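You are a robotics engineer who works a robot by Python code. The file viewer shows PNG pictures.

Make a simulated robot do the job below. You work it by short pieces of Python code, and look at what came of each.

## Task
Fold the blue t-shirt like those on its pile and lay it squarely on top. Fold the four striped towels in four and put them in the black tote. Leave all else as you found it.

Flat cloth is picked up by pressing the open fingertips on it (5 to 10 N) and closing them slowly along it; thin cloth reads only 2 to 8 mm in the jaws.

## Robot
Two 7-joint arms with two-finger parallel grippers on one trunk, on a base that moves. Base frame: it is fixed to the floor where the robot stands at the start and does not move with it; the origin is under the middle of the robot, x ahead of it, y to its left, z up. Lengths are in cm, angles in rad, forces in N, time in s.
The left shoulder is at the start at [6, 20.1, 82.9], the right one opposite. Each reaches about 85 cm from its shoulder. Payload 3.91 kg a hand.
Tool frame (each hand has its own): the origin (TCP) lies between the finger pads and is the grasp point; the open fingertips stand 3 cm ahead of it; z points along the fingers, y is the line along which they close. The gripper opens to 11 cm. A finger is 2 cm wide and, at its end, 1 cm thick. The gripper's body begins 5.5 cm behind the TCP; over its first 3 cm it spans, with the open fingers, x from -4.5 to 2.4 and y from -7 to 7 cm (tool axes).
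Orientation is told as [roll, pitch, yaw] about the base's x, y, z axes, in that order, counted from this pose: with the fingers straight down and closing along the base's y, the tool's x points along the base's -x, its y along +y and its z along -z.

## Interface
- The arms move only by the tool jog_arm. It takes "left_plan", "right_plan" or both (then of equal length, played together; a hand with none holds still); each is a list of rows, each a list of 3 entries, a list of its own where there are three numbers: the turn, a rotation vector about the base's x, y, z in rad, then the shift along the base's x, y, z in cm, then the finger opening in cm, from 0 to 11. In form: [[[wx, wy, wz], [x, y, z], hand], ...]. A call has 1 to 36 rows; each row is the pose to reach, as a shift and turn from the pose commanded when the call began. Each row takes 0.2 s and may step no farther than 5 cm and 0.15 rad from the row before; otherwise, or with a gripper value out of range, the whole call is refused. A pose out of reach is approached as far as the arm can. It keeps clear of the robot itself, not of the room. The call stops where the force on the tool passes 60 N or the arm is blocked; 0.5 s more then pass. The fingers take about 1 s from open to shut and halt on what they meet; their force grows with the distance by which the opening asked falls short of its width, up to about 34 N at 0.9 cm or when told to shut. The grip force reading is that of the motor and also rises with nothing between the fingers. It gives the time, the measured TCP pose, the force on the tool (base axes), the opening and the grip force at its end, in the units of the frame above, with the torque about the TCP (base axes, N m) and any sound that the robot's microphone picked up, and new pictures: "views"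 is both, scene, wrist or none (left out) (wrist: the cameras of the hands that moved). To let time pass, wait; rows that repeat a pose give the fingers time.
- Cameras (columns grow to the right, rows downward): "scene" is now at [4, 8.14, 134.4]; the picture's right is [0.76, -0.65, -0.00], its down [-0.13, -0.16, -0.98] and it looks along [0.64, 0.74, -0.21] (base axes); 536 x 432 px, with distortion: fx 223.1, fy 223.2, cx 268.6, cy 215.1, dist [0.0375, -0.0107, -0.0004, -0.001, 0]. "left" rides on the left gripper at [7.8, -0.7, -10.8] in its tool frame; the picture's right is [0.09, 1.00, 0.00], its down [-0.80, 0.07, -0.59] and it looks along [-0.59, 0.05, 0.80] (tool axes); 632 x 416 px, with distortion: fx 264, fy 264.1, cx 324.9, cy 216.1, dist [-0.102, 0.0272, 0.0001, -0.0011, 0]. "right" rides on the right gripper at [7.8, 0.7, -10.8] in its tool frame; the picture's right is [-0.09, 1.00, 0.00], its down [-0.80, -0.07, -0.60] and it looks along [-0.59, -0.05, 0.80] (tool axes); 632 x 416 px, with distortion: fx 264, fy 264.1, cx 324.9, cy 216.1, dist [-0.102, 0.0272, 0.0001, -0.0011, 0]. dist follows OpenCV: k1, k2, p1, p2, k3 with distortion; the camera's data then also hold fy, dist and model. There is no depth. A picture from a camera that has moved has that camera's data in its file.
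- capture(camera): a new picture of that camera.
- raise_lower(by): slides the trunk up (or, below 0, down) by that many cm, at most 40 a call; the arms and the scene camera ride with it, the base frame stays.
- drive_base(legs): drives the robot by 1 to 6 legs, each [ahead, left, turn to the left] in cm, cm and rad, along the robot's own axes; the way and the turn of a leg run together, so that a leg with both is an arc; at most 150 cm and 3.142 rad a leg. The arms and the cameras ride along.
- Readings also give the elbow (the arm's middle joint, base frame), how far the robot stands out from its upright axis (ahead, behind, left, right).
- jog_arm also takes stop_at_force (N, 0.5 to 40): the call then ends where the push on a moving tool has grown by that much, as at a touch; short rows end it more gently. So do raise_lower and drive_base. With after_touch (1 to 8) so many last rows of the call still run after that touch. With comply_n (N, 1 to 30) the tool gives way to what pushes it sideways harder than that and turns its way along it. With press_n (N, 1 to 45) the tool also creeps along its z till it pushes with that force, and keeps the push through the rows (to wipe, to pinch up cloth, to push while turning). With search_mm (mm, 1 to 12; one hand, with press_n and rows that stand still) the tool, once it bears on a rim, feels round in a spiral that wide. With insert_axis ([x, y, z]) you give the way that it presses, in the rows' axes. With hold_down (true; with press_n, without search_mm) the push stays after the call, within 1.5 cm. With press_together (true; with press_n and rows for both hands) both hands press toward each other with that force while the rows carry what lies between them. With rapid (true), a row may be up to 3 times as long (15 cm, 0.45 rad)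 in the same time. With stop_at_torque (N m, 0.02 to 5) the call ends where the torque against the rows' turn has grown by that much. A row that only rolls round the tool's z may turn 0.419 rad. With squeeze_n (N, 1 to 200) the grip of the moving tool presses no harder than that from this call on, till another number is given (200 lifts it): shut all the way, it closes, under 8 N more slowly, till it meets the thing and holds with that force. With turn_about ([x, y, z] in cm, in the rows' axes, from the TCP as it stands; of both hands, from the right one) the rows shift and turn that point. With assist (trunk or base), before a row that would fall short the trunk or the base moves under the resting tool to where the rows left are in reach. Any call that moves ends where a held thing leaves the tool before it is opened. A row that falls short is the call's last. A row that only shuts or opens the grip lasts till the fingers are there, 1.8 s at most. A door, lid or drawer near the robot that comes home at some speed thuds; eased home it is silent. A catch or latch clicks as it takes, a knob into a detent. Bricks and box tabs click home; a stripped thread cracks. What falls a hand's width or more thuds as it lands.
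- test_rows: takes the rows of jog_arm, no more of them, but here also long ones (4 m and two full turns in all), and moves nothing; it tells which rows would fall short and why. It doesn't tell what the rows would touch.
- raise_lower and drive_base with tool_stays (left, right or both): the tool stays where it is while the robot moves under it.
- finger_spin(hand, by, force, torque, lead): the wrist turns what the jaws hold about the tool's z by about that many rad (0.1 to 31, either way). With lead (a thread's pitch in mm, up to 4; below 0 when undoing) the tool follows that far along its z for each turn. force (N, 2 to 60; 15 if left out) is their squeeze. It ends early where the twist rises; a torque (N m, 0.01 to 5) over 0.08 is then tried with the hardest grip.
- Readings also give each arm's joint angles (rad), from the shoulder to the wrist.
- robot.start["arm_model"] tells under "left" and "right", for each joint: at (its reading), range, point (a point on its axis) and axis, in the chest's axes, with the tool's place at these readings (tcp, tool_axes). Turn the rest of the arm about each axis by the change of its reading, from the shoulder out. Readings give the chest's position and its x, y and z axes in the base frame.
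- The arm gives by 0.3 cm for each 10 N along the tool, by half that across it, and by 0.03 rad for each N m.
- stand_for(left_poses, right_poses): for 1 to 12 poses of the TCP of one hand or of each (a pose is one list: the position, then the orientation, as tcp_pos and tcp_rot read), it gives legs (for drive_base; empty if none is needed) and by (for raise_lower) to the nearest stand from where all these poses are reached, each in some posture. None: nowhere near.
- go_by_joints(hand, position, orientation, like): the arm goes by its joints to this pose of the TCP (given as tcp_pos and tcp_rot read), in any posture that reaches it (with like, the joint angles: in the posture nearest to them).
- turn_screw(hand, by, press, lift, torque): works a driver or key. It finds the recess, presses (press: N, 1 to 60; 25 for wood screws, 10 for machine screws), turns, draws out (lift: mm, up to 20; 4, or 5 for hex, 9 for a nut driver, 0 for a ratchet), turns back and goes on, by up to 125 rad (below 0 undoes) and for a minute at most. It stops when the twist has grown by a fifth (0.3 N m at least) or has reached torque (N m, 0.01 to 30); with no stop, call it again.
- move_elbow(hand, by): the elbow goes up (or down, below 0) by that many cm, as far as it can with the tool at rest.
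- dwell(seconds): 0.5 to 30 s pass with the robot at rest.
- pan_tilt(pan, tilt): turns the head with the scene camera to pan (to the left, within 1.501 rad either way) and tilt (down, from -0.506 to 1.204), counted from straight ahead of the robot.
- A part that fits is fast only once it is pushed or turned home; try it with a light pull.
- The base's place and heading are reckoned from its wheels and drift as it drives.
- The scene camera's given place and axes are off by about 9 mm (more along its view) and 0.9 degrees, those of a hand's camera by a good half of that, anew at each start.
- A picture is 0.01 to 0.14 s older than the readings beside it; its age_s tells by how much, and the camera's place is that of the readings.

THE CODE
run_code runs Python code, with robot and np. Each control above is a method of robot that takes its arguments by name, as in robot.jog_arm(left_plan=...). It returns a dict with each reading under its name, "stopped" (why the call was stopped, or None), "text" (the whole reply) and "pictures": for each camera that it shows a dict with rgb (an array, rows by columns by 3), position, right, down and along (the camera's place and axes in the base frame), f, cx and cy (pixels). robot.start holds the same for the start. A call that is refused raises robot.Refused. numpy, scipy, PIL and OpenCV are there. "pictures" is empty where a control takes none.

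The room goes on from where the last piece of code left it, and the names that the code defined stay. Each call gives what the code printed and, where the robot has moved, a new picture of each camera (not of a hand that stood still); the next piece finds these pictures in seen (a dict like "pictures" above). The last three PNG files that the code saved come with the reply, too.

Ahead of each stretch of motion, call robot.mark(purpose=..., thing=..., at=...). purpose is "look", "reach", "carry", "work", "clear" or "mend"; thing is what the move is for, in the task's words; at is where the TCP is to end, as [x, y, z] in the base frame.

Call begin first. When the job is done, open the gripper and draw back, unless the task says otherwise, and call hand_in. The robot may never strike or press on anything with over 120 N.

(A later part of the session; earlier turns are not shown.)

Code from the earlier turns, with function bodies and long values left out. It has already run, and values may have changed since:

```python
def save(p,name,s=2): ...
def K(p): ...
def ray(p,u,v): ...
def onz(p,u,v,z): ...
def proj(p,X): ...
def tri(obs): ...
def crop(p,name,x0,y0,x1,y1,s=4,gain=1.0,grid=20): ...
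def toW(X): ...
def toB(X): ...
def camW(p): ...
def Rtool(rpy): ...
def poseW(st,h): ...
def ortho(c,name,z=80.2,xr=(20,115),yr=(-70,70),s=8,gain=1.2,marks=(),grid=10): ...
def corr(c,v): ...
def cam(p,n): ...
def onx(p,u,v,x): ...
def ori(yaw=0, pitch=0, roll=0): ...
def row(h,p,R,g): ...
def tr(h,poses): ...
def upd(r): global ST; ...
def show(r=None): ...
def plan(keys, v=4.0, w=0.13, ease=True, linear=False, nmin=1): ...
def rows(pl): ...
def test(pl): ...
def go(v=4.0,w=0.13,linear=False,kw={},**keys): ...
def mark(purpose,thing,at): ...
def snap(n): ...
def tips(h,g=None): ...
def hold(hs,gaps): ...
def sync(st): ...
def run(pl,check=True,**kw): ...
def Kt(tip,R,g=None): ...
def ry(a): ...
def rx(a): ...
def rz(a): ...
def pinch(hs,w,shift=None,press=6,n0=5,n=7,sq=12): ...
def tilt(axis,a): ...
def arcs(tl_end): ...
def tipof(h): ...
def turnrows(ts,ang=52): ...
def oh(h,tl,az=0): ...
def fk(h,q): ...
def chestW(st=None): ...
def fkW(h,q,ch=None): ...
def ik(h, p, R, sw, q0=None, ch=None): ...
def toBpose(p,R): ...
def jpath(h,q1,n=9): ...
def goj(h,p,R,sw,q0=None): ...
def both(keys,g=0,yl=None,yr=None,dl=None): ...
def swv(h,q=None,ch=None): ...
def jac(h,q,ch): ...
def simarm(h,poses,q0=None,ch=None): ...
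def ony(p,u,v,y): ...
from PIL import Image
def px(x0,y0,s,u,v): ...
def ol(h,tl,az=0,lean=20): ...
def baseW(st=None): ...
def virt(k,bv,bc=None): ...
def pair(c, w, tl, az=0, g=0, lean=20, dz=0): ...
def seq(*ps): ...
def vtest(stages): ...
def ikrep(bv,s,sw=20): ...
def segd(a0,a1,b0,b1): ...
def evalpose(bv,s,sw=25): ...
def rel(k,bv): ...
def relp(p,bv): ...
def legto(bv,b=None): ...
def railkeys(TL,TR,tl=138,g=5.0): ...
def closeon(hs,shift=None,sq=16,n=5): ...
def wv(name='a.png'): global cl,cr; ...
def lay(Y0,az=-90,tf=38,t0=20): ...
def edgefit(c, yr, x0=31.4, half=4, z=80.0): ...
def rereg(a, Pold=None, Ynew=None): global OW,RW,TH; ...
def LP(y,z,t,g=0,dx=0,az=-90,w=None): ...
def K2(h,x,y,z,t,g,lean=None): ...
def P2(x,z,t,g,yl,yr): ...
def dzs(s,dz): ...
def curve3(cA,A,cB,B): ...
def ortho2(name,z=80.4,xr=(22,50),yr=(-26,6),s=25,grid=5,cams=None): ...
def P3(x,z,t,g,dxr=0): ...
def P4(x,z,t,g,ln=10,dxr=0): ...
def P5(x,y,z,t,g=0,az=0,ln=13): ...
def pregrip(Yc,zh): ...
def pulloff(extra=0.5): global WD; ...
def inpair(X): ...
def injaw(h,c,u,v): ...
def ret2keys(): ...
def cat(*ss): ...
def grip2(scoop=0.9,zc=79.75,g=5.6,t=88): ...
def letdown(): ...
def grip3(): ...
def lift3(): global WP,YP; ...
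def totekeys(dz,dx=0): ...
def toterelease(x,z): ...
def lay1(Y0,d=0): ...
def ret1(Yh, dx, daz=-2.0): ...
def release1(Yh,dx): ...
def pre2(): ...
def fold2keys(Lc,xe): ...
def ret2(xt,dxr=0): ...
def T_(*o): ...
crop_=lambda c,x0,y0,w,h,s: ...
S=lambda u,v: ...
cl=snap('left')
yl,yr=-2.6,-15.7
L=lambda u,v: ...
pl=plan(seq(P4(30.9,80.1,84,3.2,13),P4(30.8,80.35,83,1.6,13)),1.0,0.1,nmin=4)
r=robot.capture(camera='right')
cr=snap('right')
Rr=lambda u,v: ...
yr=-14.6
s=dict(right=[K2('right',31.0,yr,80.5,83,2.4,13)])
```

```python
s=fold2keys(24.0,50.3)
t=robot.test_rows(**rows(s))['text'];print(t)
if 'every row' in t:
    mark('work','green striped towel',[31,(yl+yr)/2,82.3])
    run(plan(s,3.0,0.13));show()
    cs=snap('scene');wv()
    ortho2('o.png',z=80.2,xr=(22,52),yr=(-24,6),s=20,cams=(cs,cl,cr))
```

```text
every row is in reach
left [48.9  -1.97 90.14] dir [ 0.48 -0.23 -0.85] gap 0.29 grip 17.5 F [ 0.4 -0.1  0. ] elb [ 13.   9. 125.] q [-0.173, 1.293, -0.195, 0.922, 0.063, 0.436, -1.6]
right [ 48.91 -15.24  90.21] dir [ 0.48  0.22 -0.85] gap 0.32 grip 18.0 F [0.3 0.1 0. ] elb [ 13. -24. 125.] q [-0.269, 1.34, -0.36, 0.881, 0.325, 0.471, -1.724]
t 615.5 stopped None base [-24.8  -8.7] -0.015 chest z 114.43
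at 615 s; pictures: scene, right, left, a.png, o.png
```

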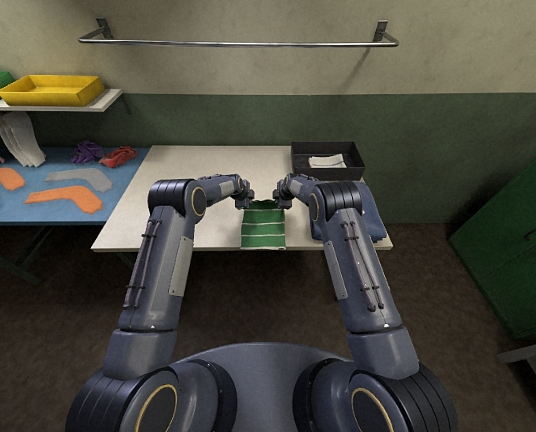

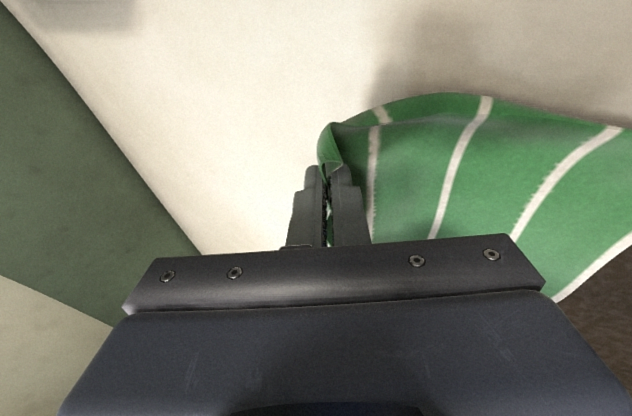

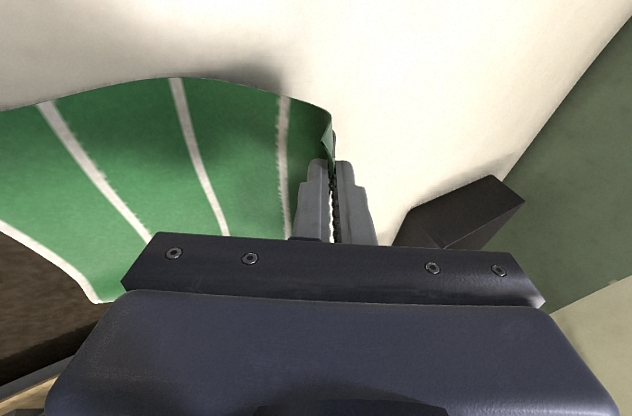

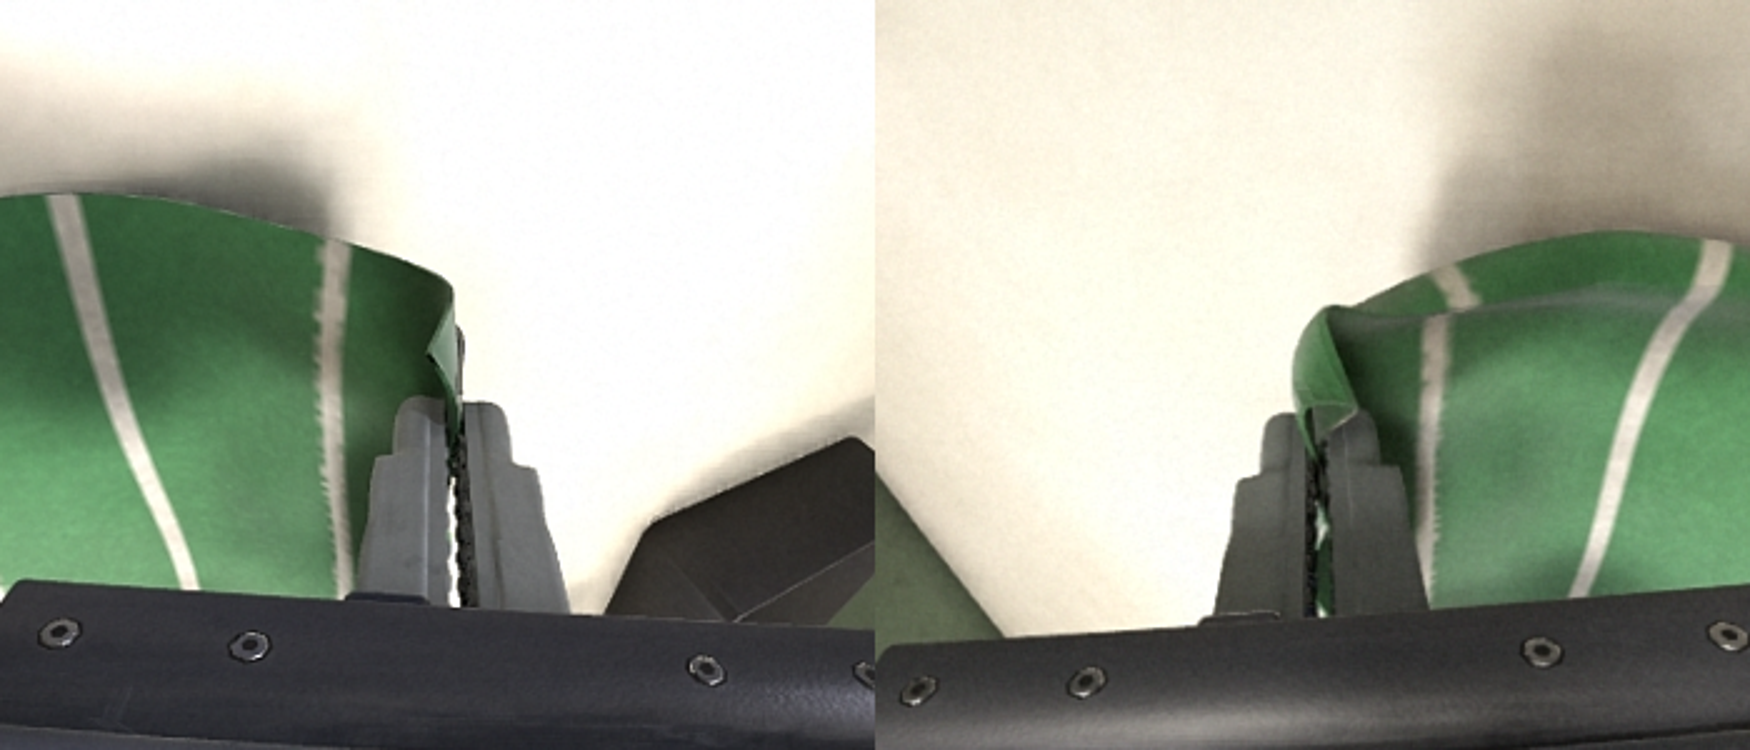

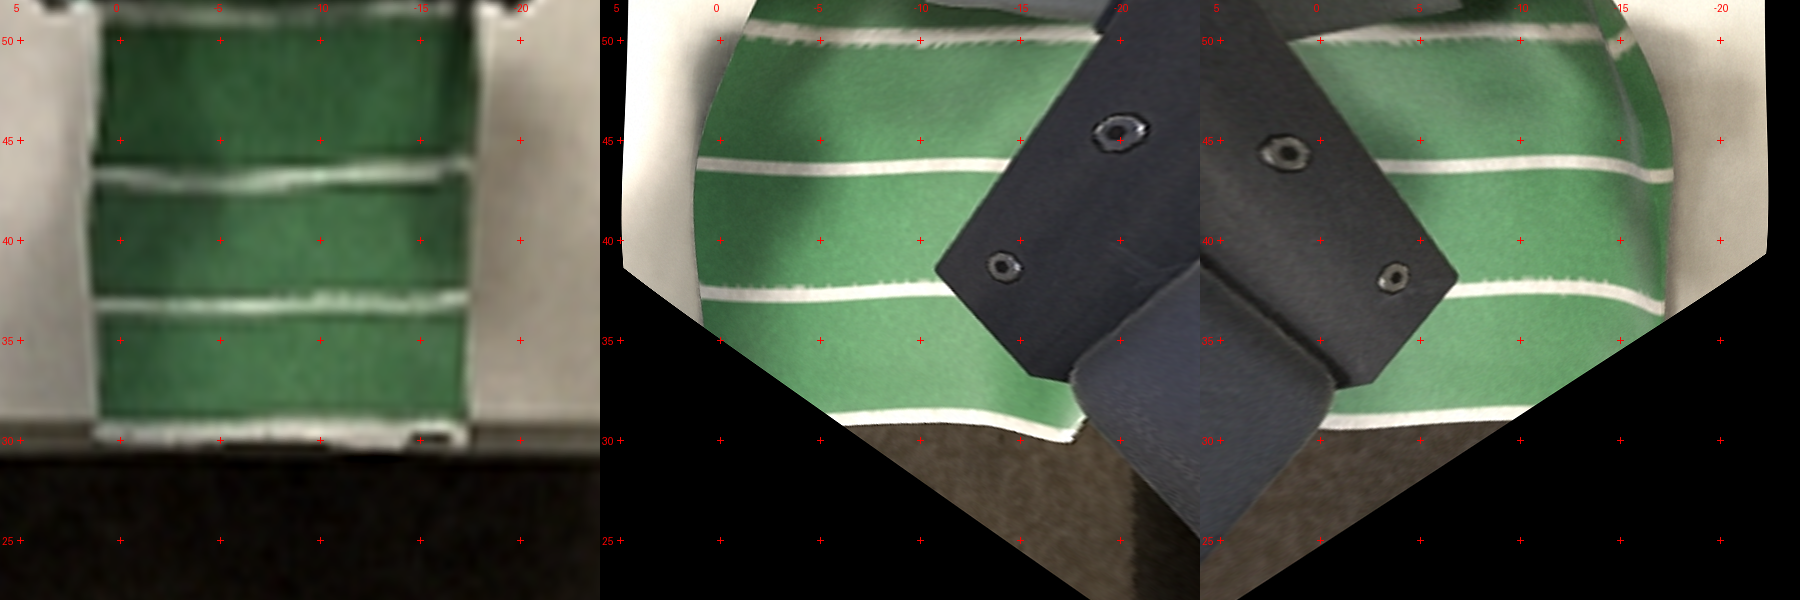

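```python
cs=snap('scene');cl=snap('left');cr=snap('right')
a=crop_(cs,228,225,72,36,20)
b=crop_(cl,0,190,144,144,5);c=crop_(cr,488,190,144,144,5)
Image.fromarray(np.vstack([np.asarray(a),np.hstack([np.asarray(b),np.asarray(c)])])).save('a.png')
print(cl['position'],cr['position'],cs['position'])
```

```text
[43.71029265  7.72181283 97.64569517] [ 43.89439086 -25.02610525  97.99100295] [-18.81711089  -9.21621349 158.51290523]
at 615 s; pictures: a.png
```

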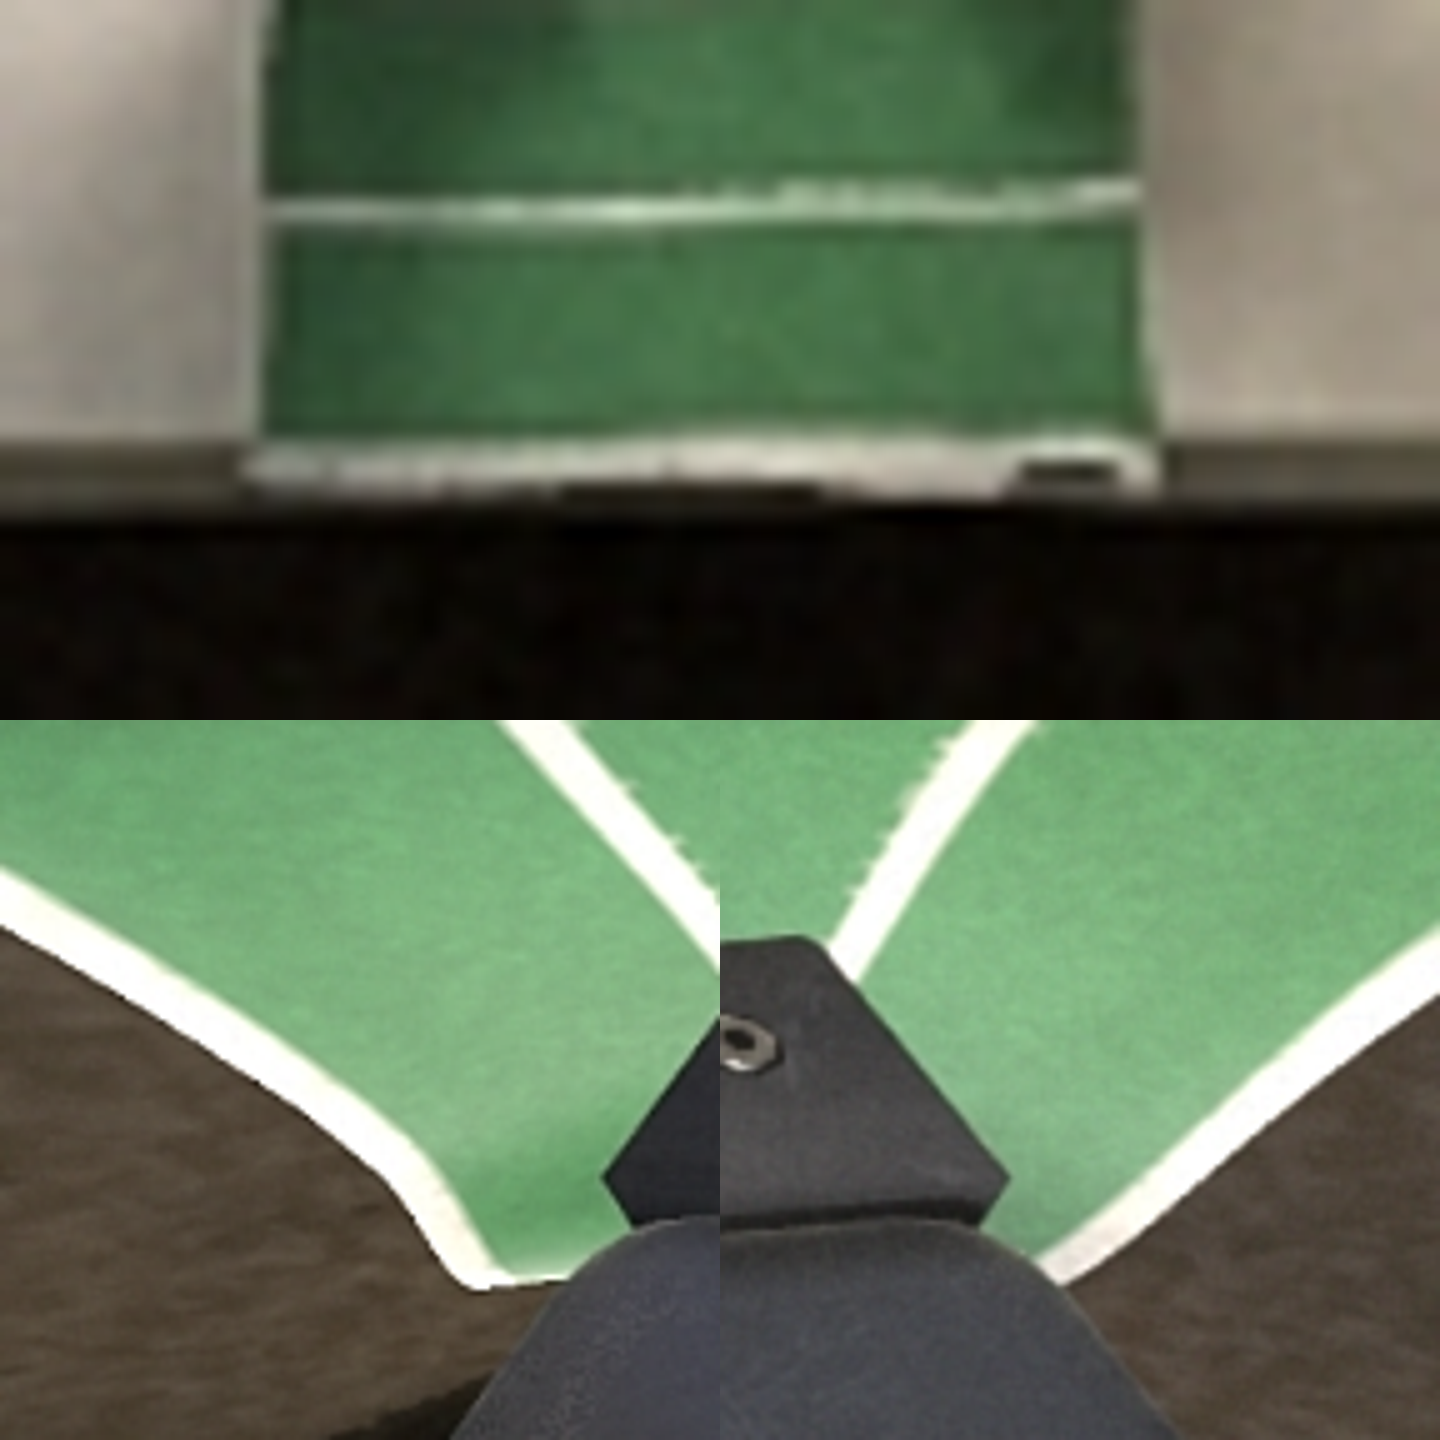

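```python
s=seq(P4(43,92.5,22,0,13),P4(35,99,16,0,13),P4(29.5,103.4,15,0,13),P4(26.2,103.6,15,0,13),P4(27,101,14,0,13),P4(33,97.3,16,0,13),P4(41,91.8,21,0,13),P4(49.4,87.6,30,0,13))
t=robot.test_rows(**rows(s))['text'];print(t)
if 'every row' in t:
    mark('mend','green striped towel',[49.4,(yl+yr)/2,87.6])
    run(plan(s,3.0,0.13));show()
    cs=snap('scene');wv()
    ortho2('o.png',z=80.2,xr=(22,52),yr=(-24,6),s=20,cams=(cs,cl,cr))
```

```text
every row is in reach
left [47.96 -1.92 90.15] dir [ 0.49 -0.22 -0.84] gap 0.29 grip 17.4 F [ 0.3 -0.3 -0.1] elb [ 13.   9. 126.] q [-0.183, 1.267, -0.199, 0.988, 0.054, 0.394, -1.583]
right [ 47.94 -15.25  90.09] dir [ 0.48  0.22 -0.85] gap 0.32 grip 17.5 F [0.3 0.1 0. ] elb [ 12. -24. 126.] q [-0.26, 1.309, -0.318, 0.948, 0.284, 0.428, -1.719]
t 620.2 stopped None base [-24.8  -8.7] -0.015 chest z 114.44
at 620 s; pictures: scene, right, left, a.png, o.png
```

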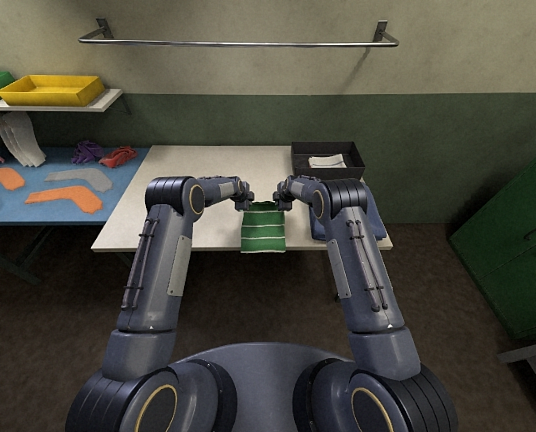

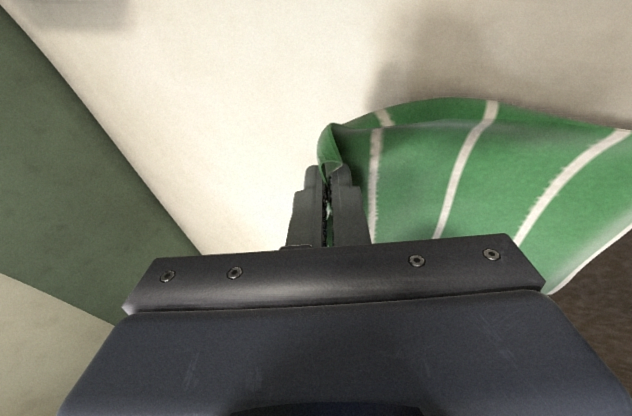

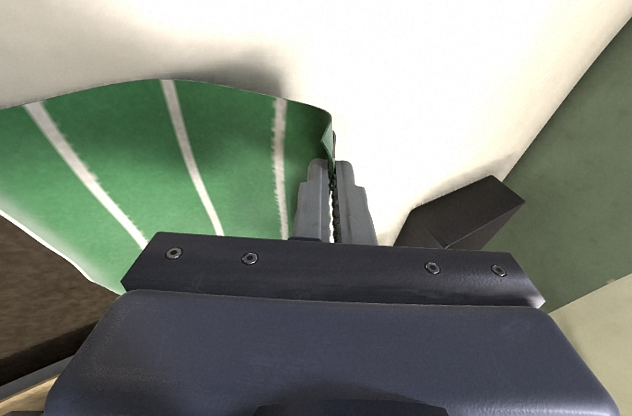

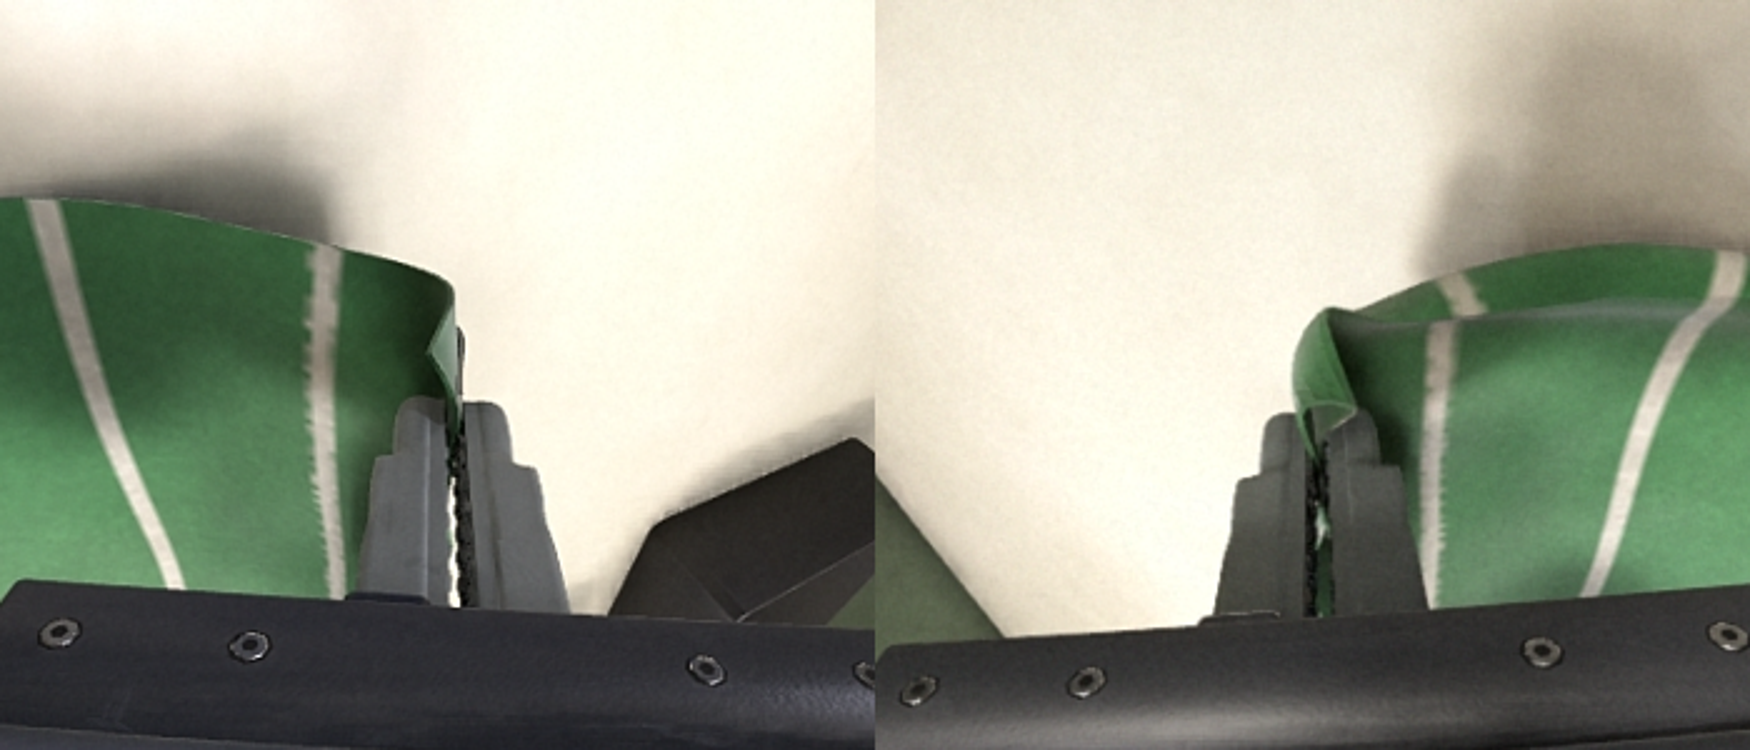

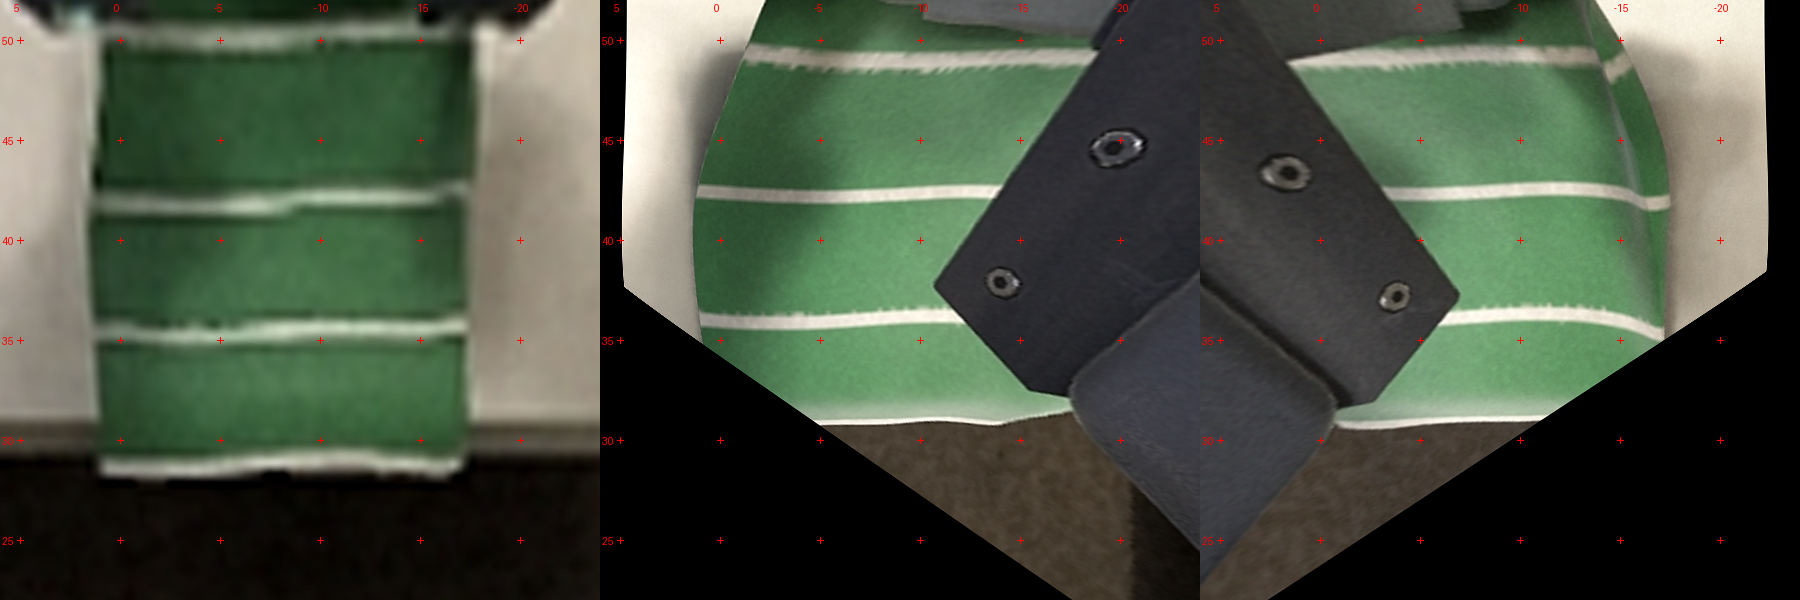

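```python
mark('work','green striped towel',[31,(yl+yr)/2,82.3])
run(plan(seq(P4(49.9,87.6,31,0,13,-0.15)),1.0,0.1,nmin=2));show()
cs=snap('scene');wv()
ortho2('o.png',z=80.2,xr=(22,52),yr=(-24,6),s=20,cams=(cs,cl,cr))
```

```text
left [48.38 -1.9  90.09] dir [ 0.5  -0.22 -0.84] gap 0.29 grip 17.0 F [ 0.4 -0.5  0. ] elb [ 13.   9. 126.] q [-0.178, 1.274, -0.195, 0.979, 0.052, 0.379, -1.587]
right [ 48.22 -15.32  90.14] dir [ 0.5   0.23 -0.83] gap 0.32 grip 18.2 F [0.2 0.1 0.2] elb [ 13. -25. 125.] q [-0.253, 1.307, -0.305, 0.955, 0.286, 0.398, -1.733]
t 621.2 stopped None base [-24.8  -8.7] -0.015 chest z 114.44
at 621 s; pictures: scene, right, left, a.png, o.png
```

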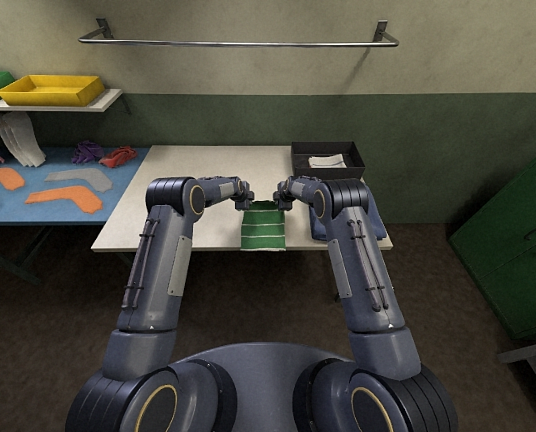

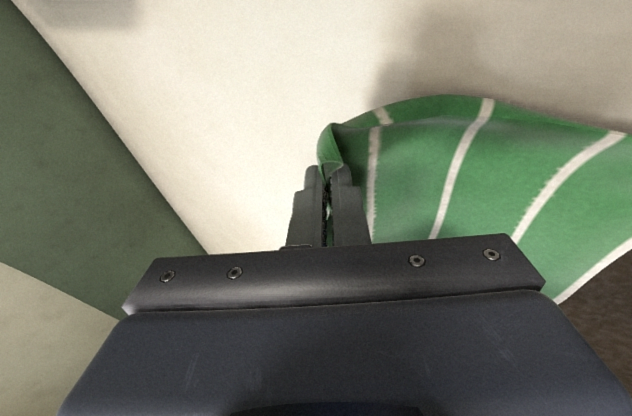

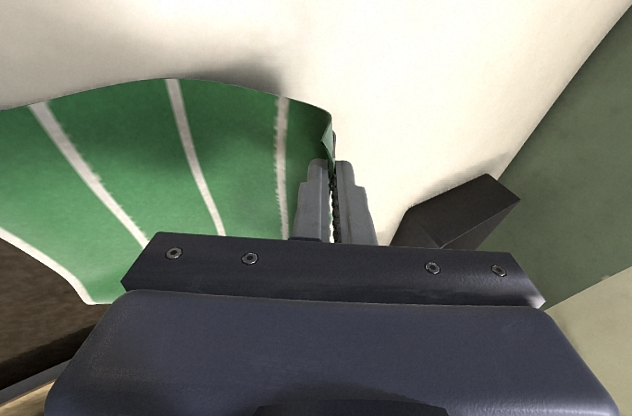

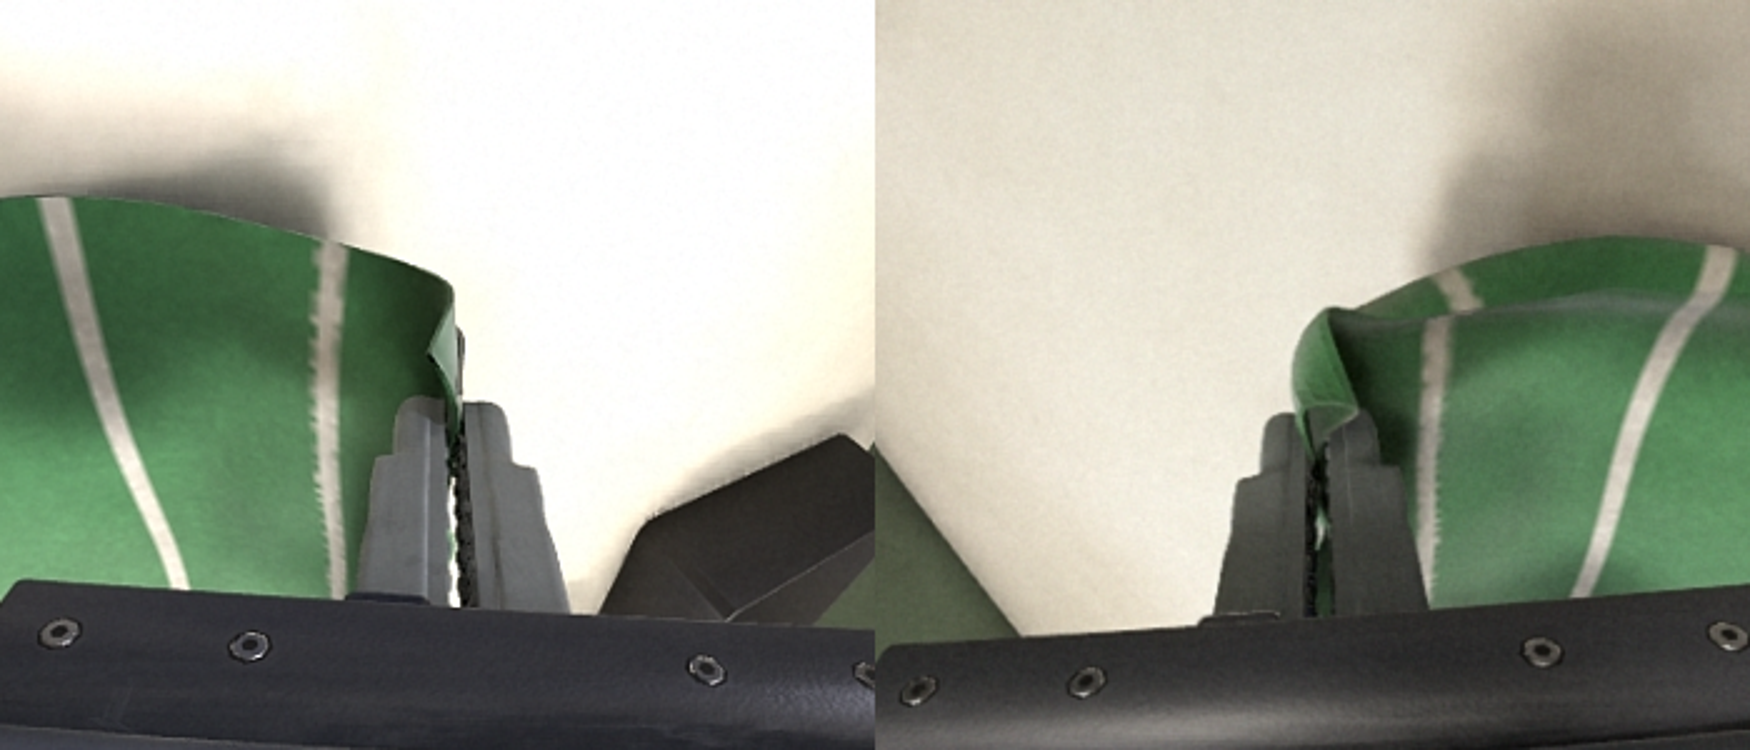

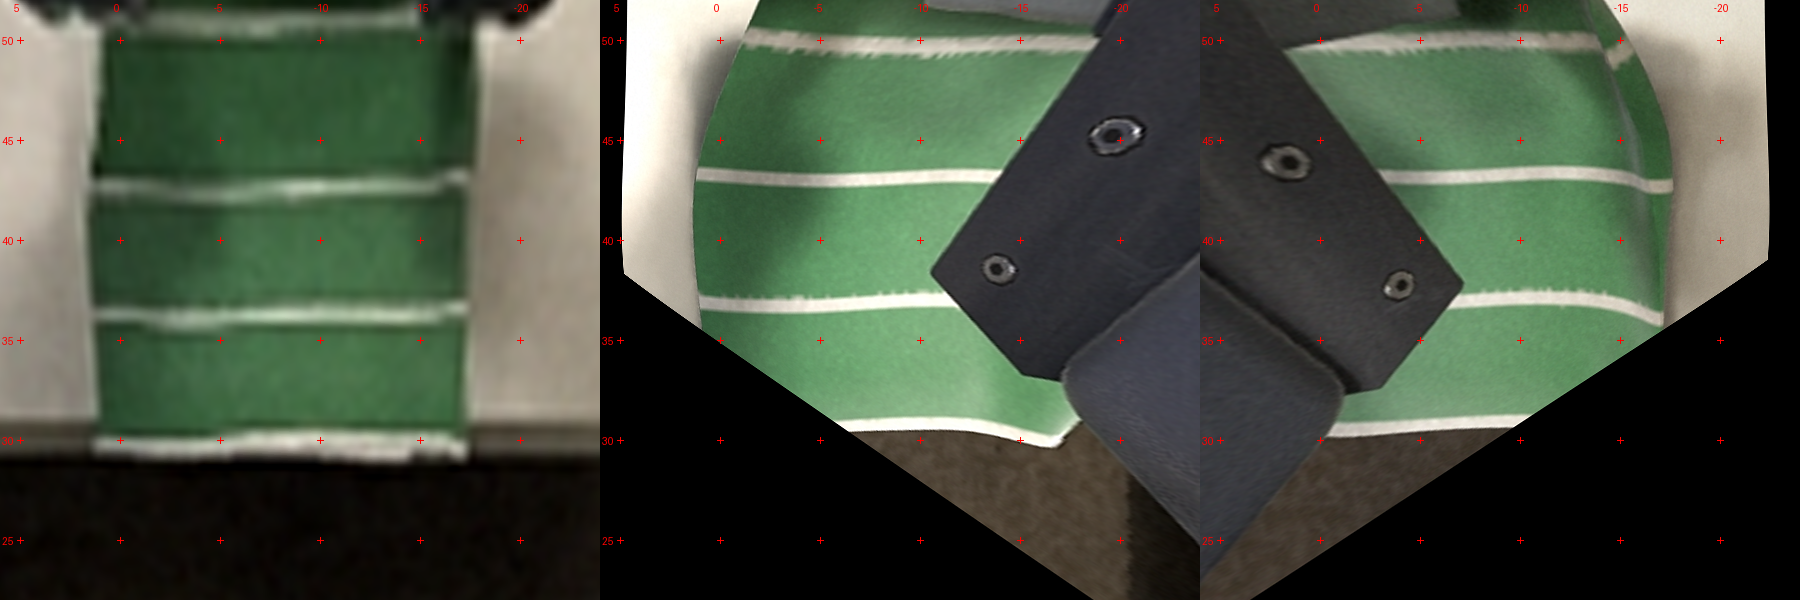

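```python
s=ret2(30.9,0.4)
t=robot.test_rows(**rows(s))['text'];print(t)
if 'every row' in t:
    run(plan(s,1.5,0.1));show()
    cs=snap('scene');wv()
    ortho2('o.png',z=80.4,xr=(22,52),yr=(-24,6),s=20,cams=(cs,))
```

```text
every row is in reach
left [28.03 -1.9  83.05] dir [ 0.94 -0.23 -0.25] gap 0.29 grip 17.8 F [ 0.7 -0.9  0.1] elb [ 15.   6. 119.] q [-0.19, 1.508, -0.215, 1.869, -0.012, -1.491, -1.644]
right [ 28.45 -15.32  83.07] dir [ 0.94  0.22 -0.25] gap 0.32 grip 17.9 F [0.7 0.  0.5] elb [ 15. -29. 118.] q [-0.049, 1.491, -0.054, 1.84, -0.115, -1.445, -1.834]
t 625.3 stopped None base [-24.8  -8.7] -0.015 chest z 114.54
at 625 s; pictures: scene, right, left, a.png, o.png
```

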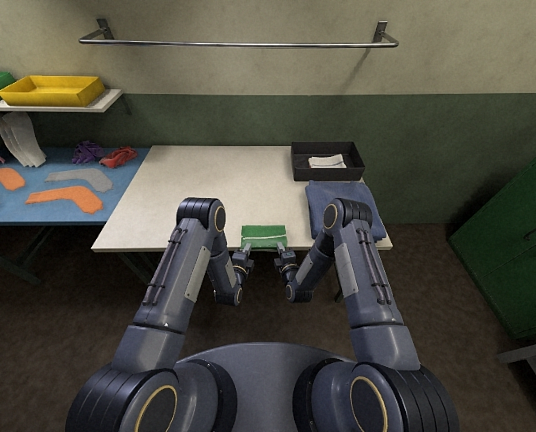

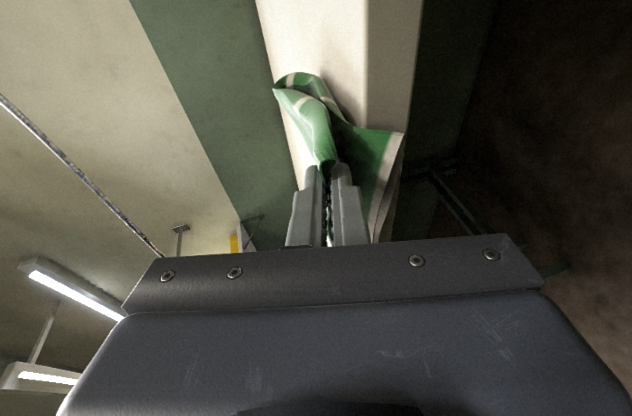

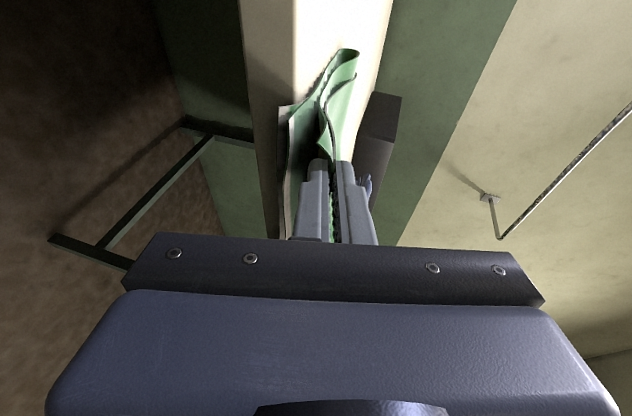

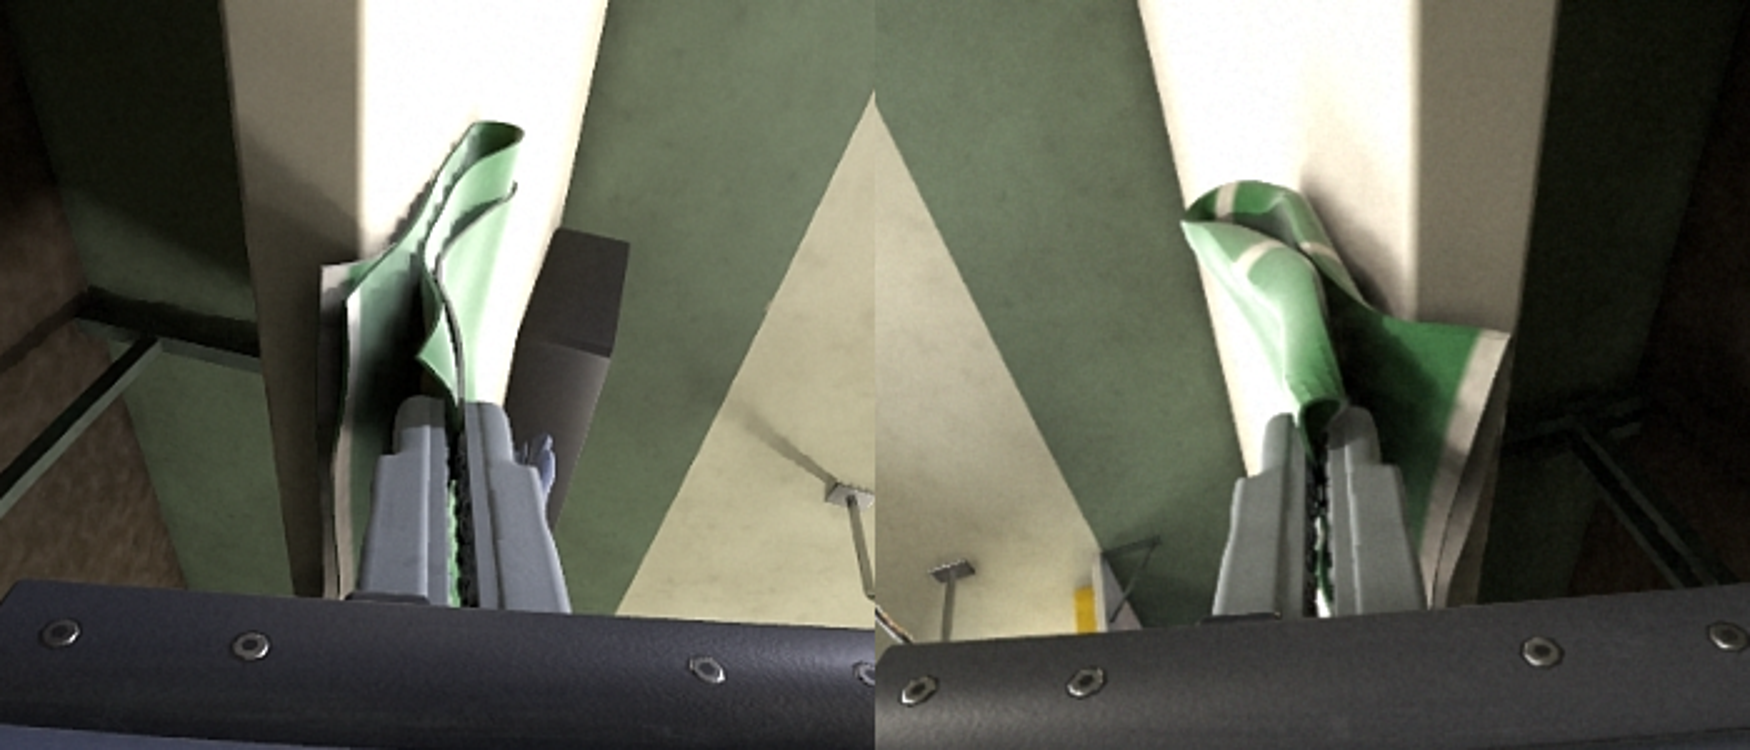

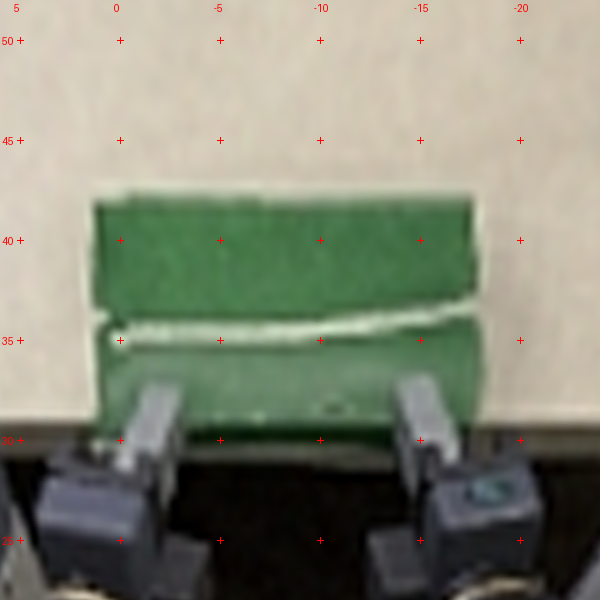

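```python
L=lambda u,v:(cl,*px(150,0,2.5,u,v));Rr=lambda u,v:(cr,*px(150,0,2.5,u-875,v))
print('L corners',ony(*L(321,266),1.3).round(1),ony(*L(347,298),0.3).round(1),'R',ony(*Rr(1509,335),-17.3).round(1))
mark('reach','green striped towel',[31,(yl+yr)/2,80.4])
letdown();show()
wv();cs=snap('scene')
ortho2('o.png',z=80.4,xr=(22,52),yr=(-24,6),s=20,cams=(cs,))
```

```text
L corners [30.3  1.3 79.4] [31.   0.3 79.7] R [ 30.3 -17.3  78.3]
left [23.56 -1.96 80.88] dir [ 0.96 -0.22 -0.19] gap 5.63 grip 0.2 F [ 1.1 -0.5  0.2] elb [ 15.   5. 114.] q [-0.173, 1.648, -0.206, 1.89, -0.003, -1.716, -1.674]
right [ 23.53 -15.23  80.81] dir [ 0.96  0.22 -0.19] gap 5.65 grip 0.0 F [ 0.7 -0.3  0.6] elb [ 15. -28. 113.] q [-0.028, 1.632, -0.07, 1.873, -0.15, -1.684, -1.861]
t 627.9 stopped None base [-24.8  -8.7] -0.015 chest z 114.44
at 628 s; pictures: scene, right, left, a.png, o.png
```

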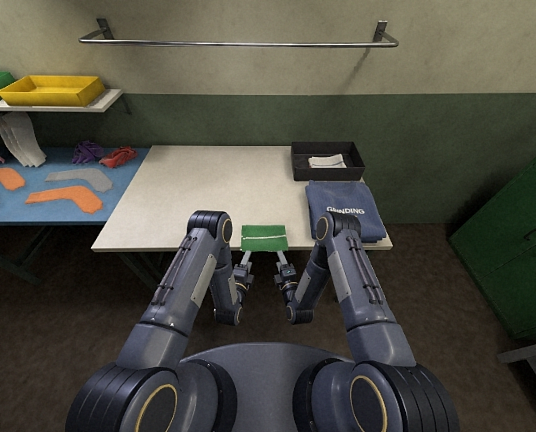

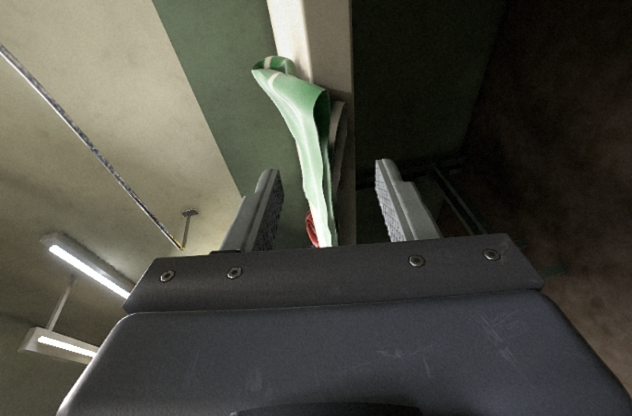

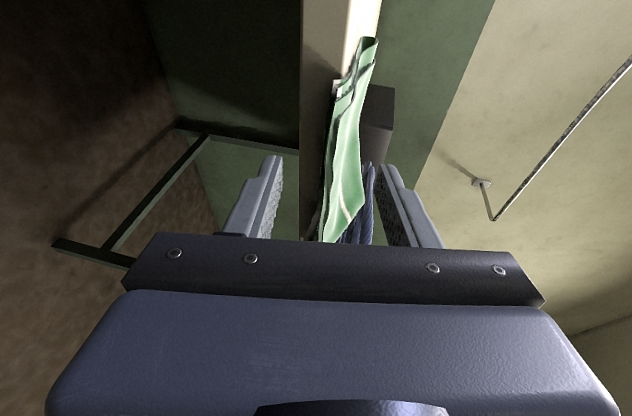

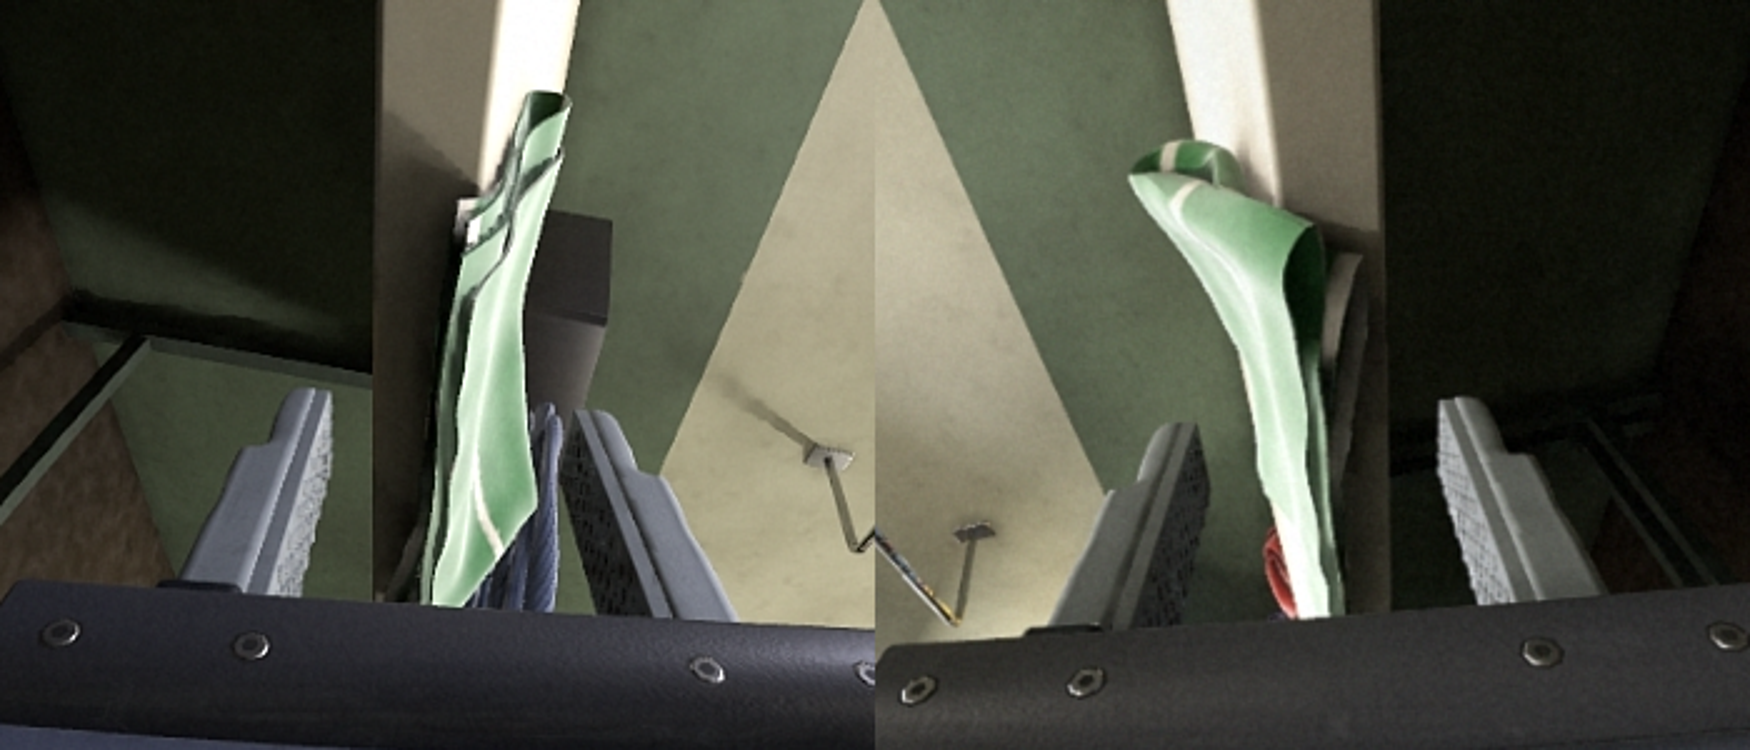

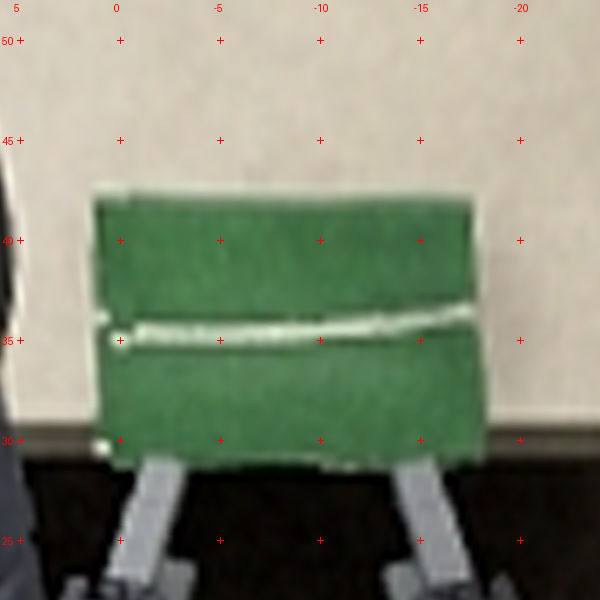

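```python
yl,yr=-2.3,-14.5
pl=plan(seq(P4(28.5,79.95,85,5.5,13),P4(31.05,79.9,87,5.3,13)),1.8,0.12);run(pl);show()
wv()
```

```text
left [28.1  -1.64 80.04] dir [ 0.97 -0.23 -0.05] gap 5.31 grip 0.0 F [ 0.6 -0.5  0.2] elb [ 15.   5. 112.] q [-0.148, 1.712, -0.251, 1.684, -0.03, -1.712, -1.66]
right [ 28.14 -15.15  80.05] dir [ 0.97  0.22 -0.06] gap 5.34 grip 0.0 F [ 0.8 -0.5  0.6] elb [ 15. -27. 111.] q [-0.028, 1.691, -0.103, 1.667, -0.182, -1.669, -1.838]
t 629.2 stopped None base [-24.8  -8.7] -0.015 chest z 114.44
at 629 s; pictures: scene, right, left, a.png
```

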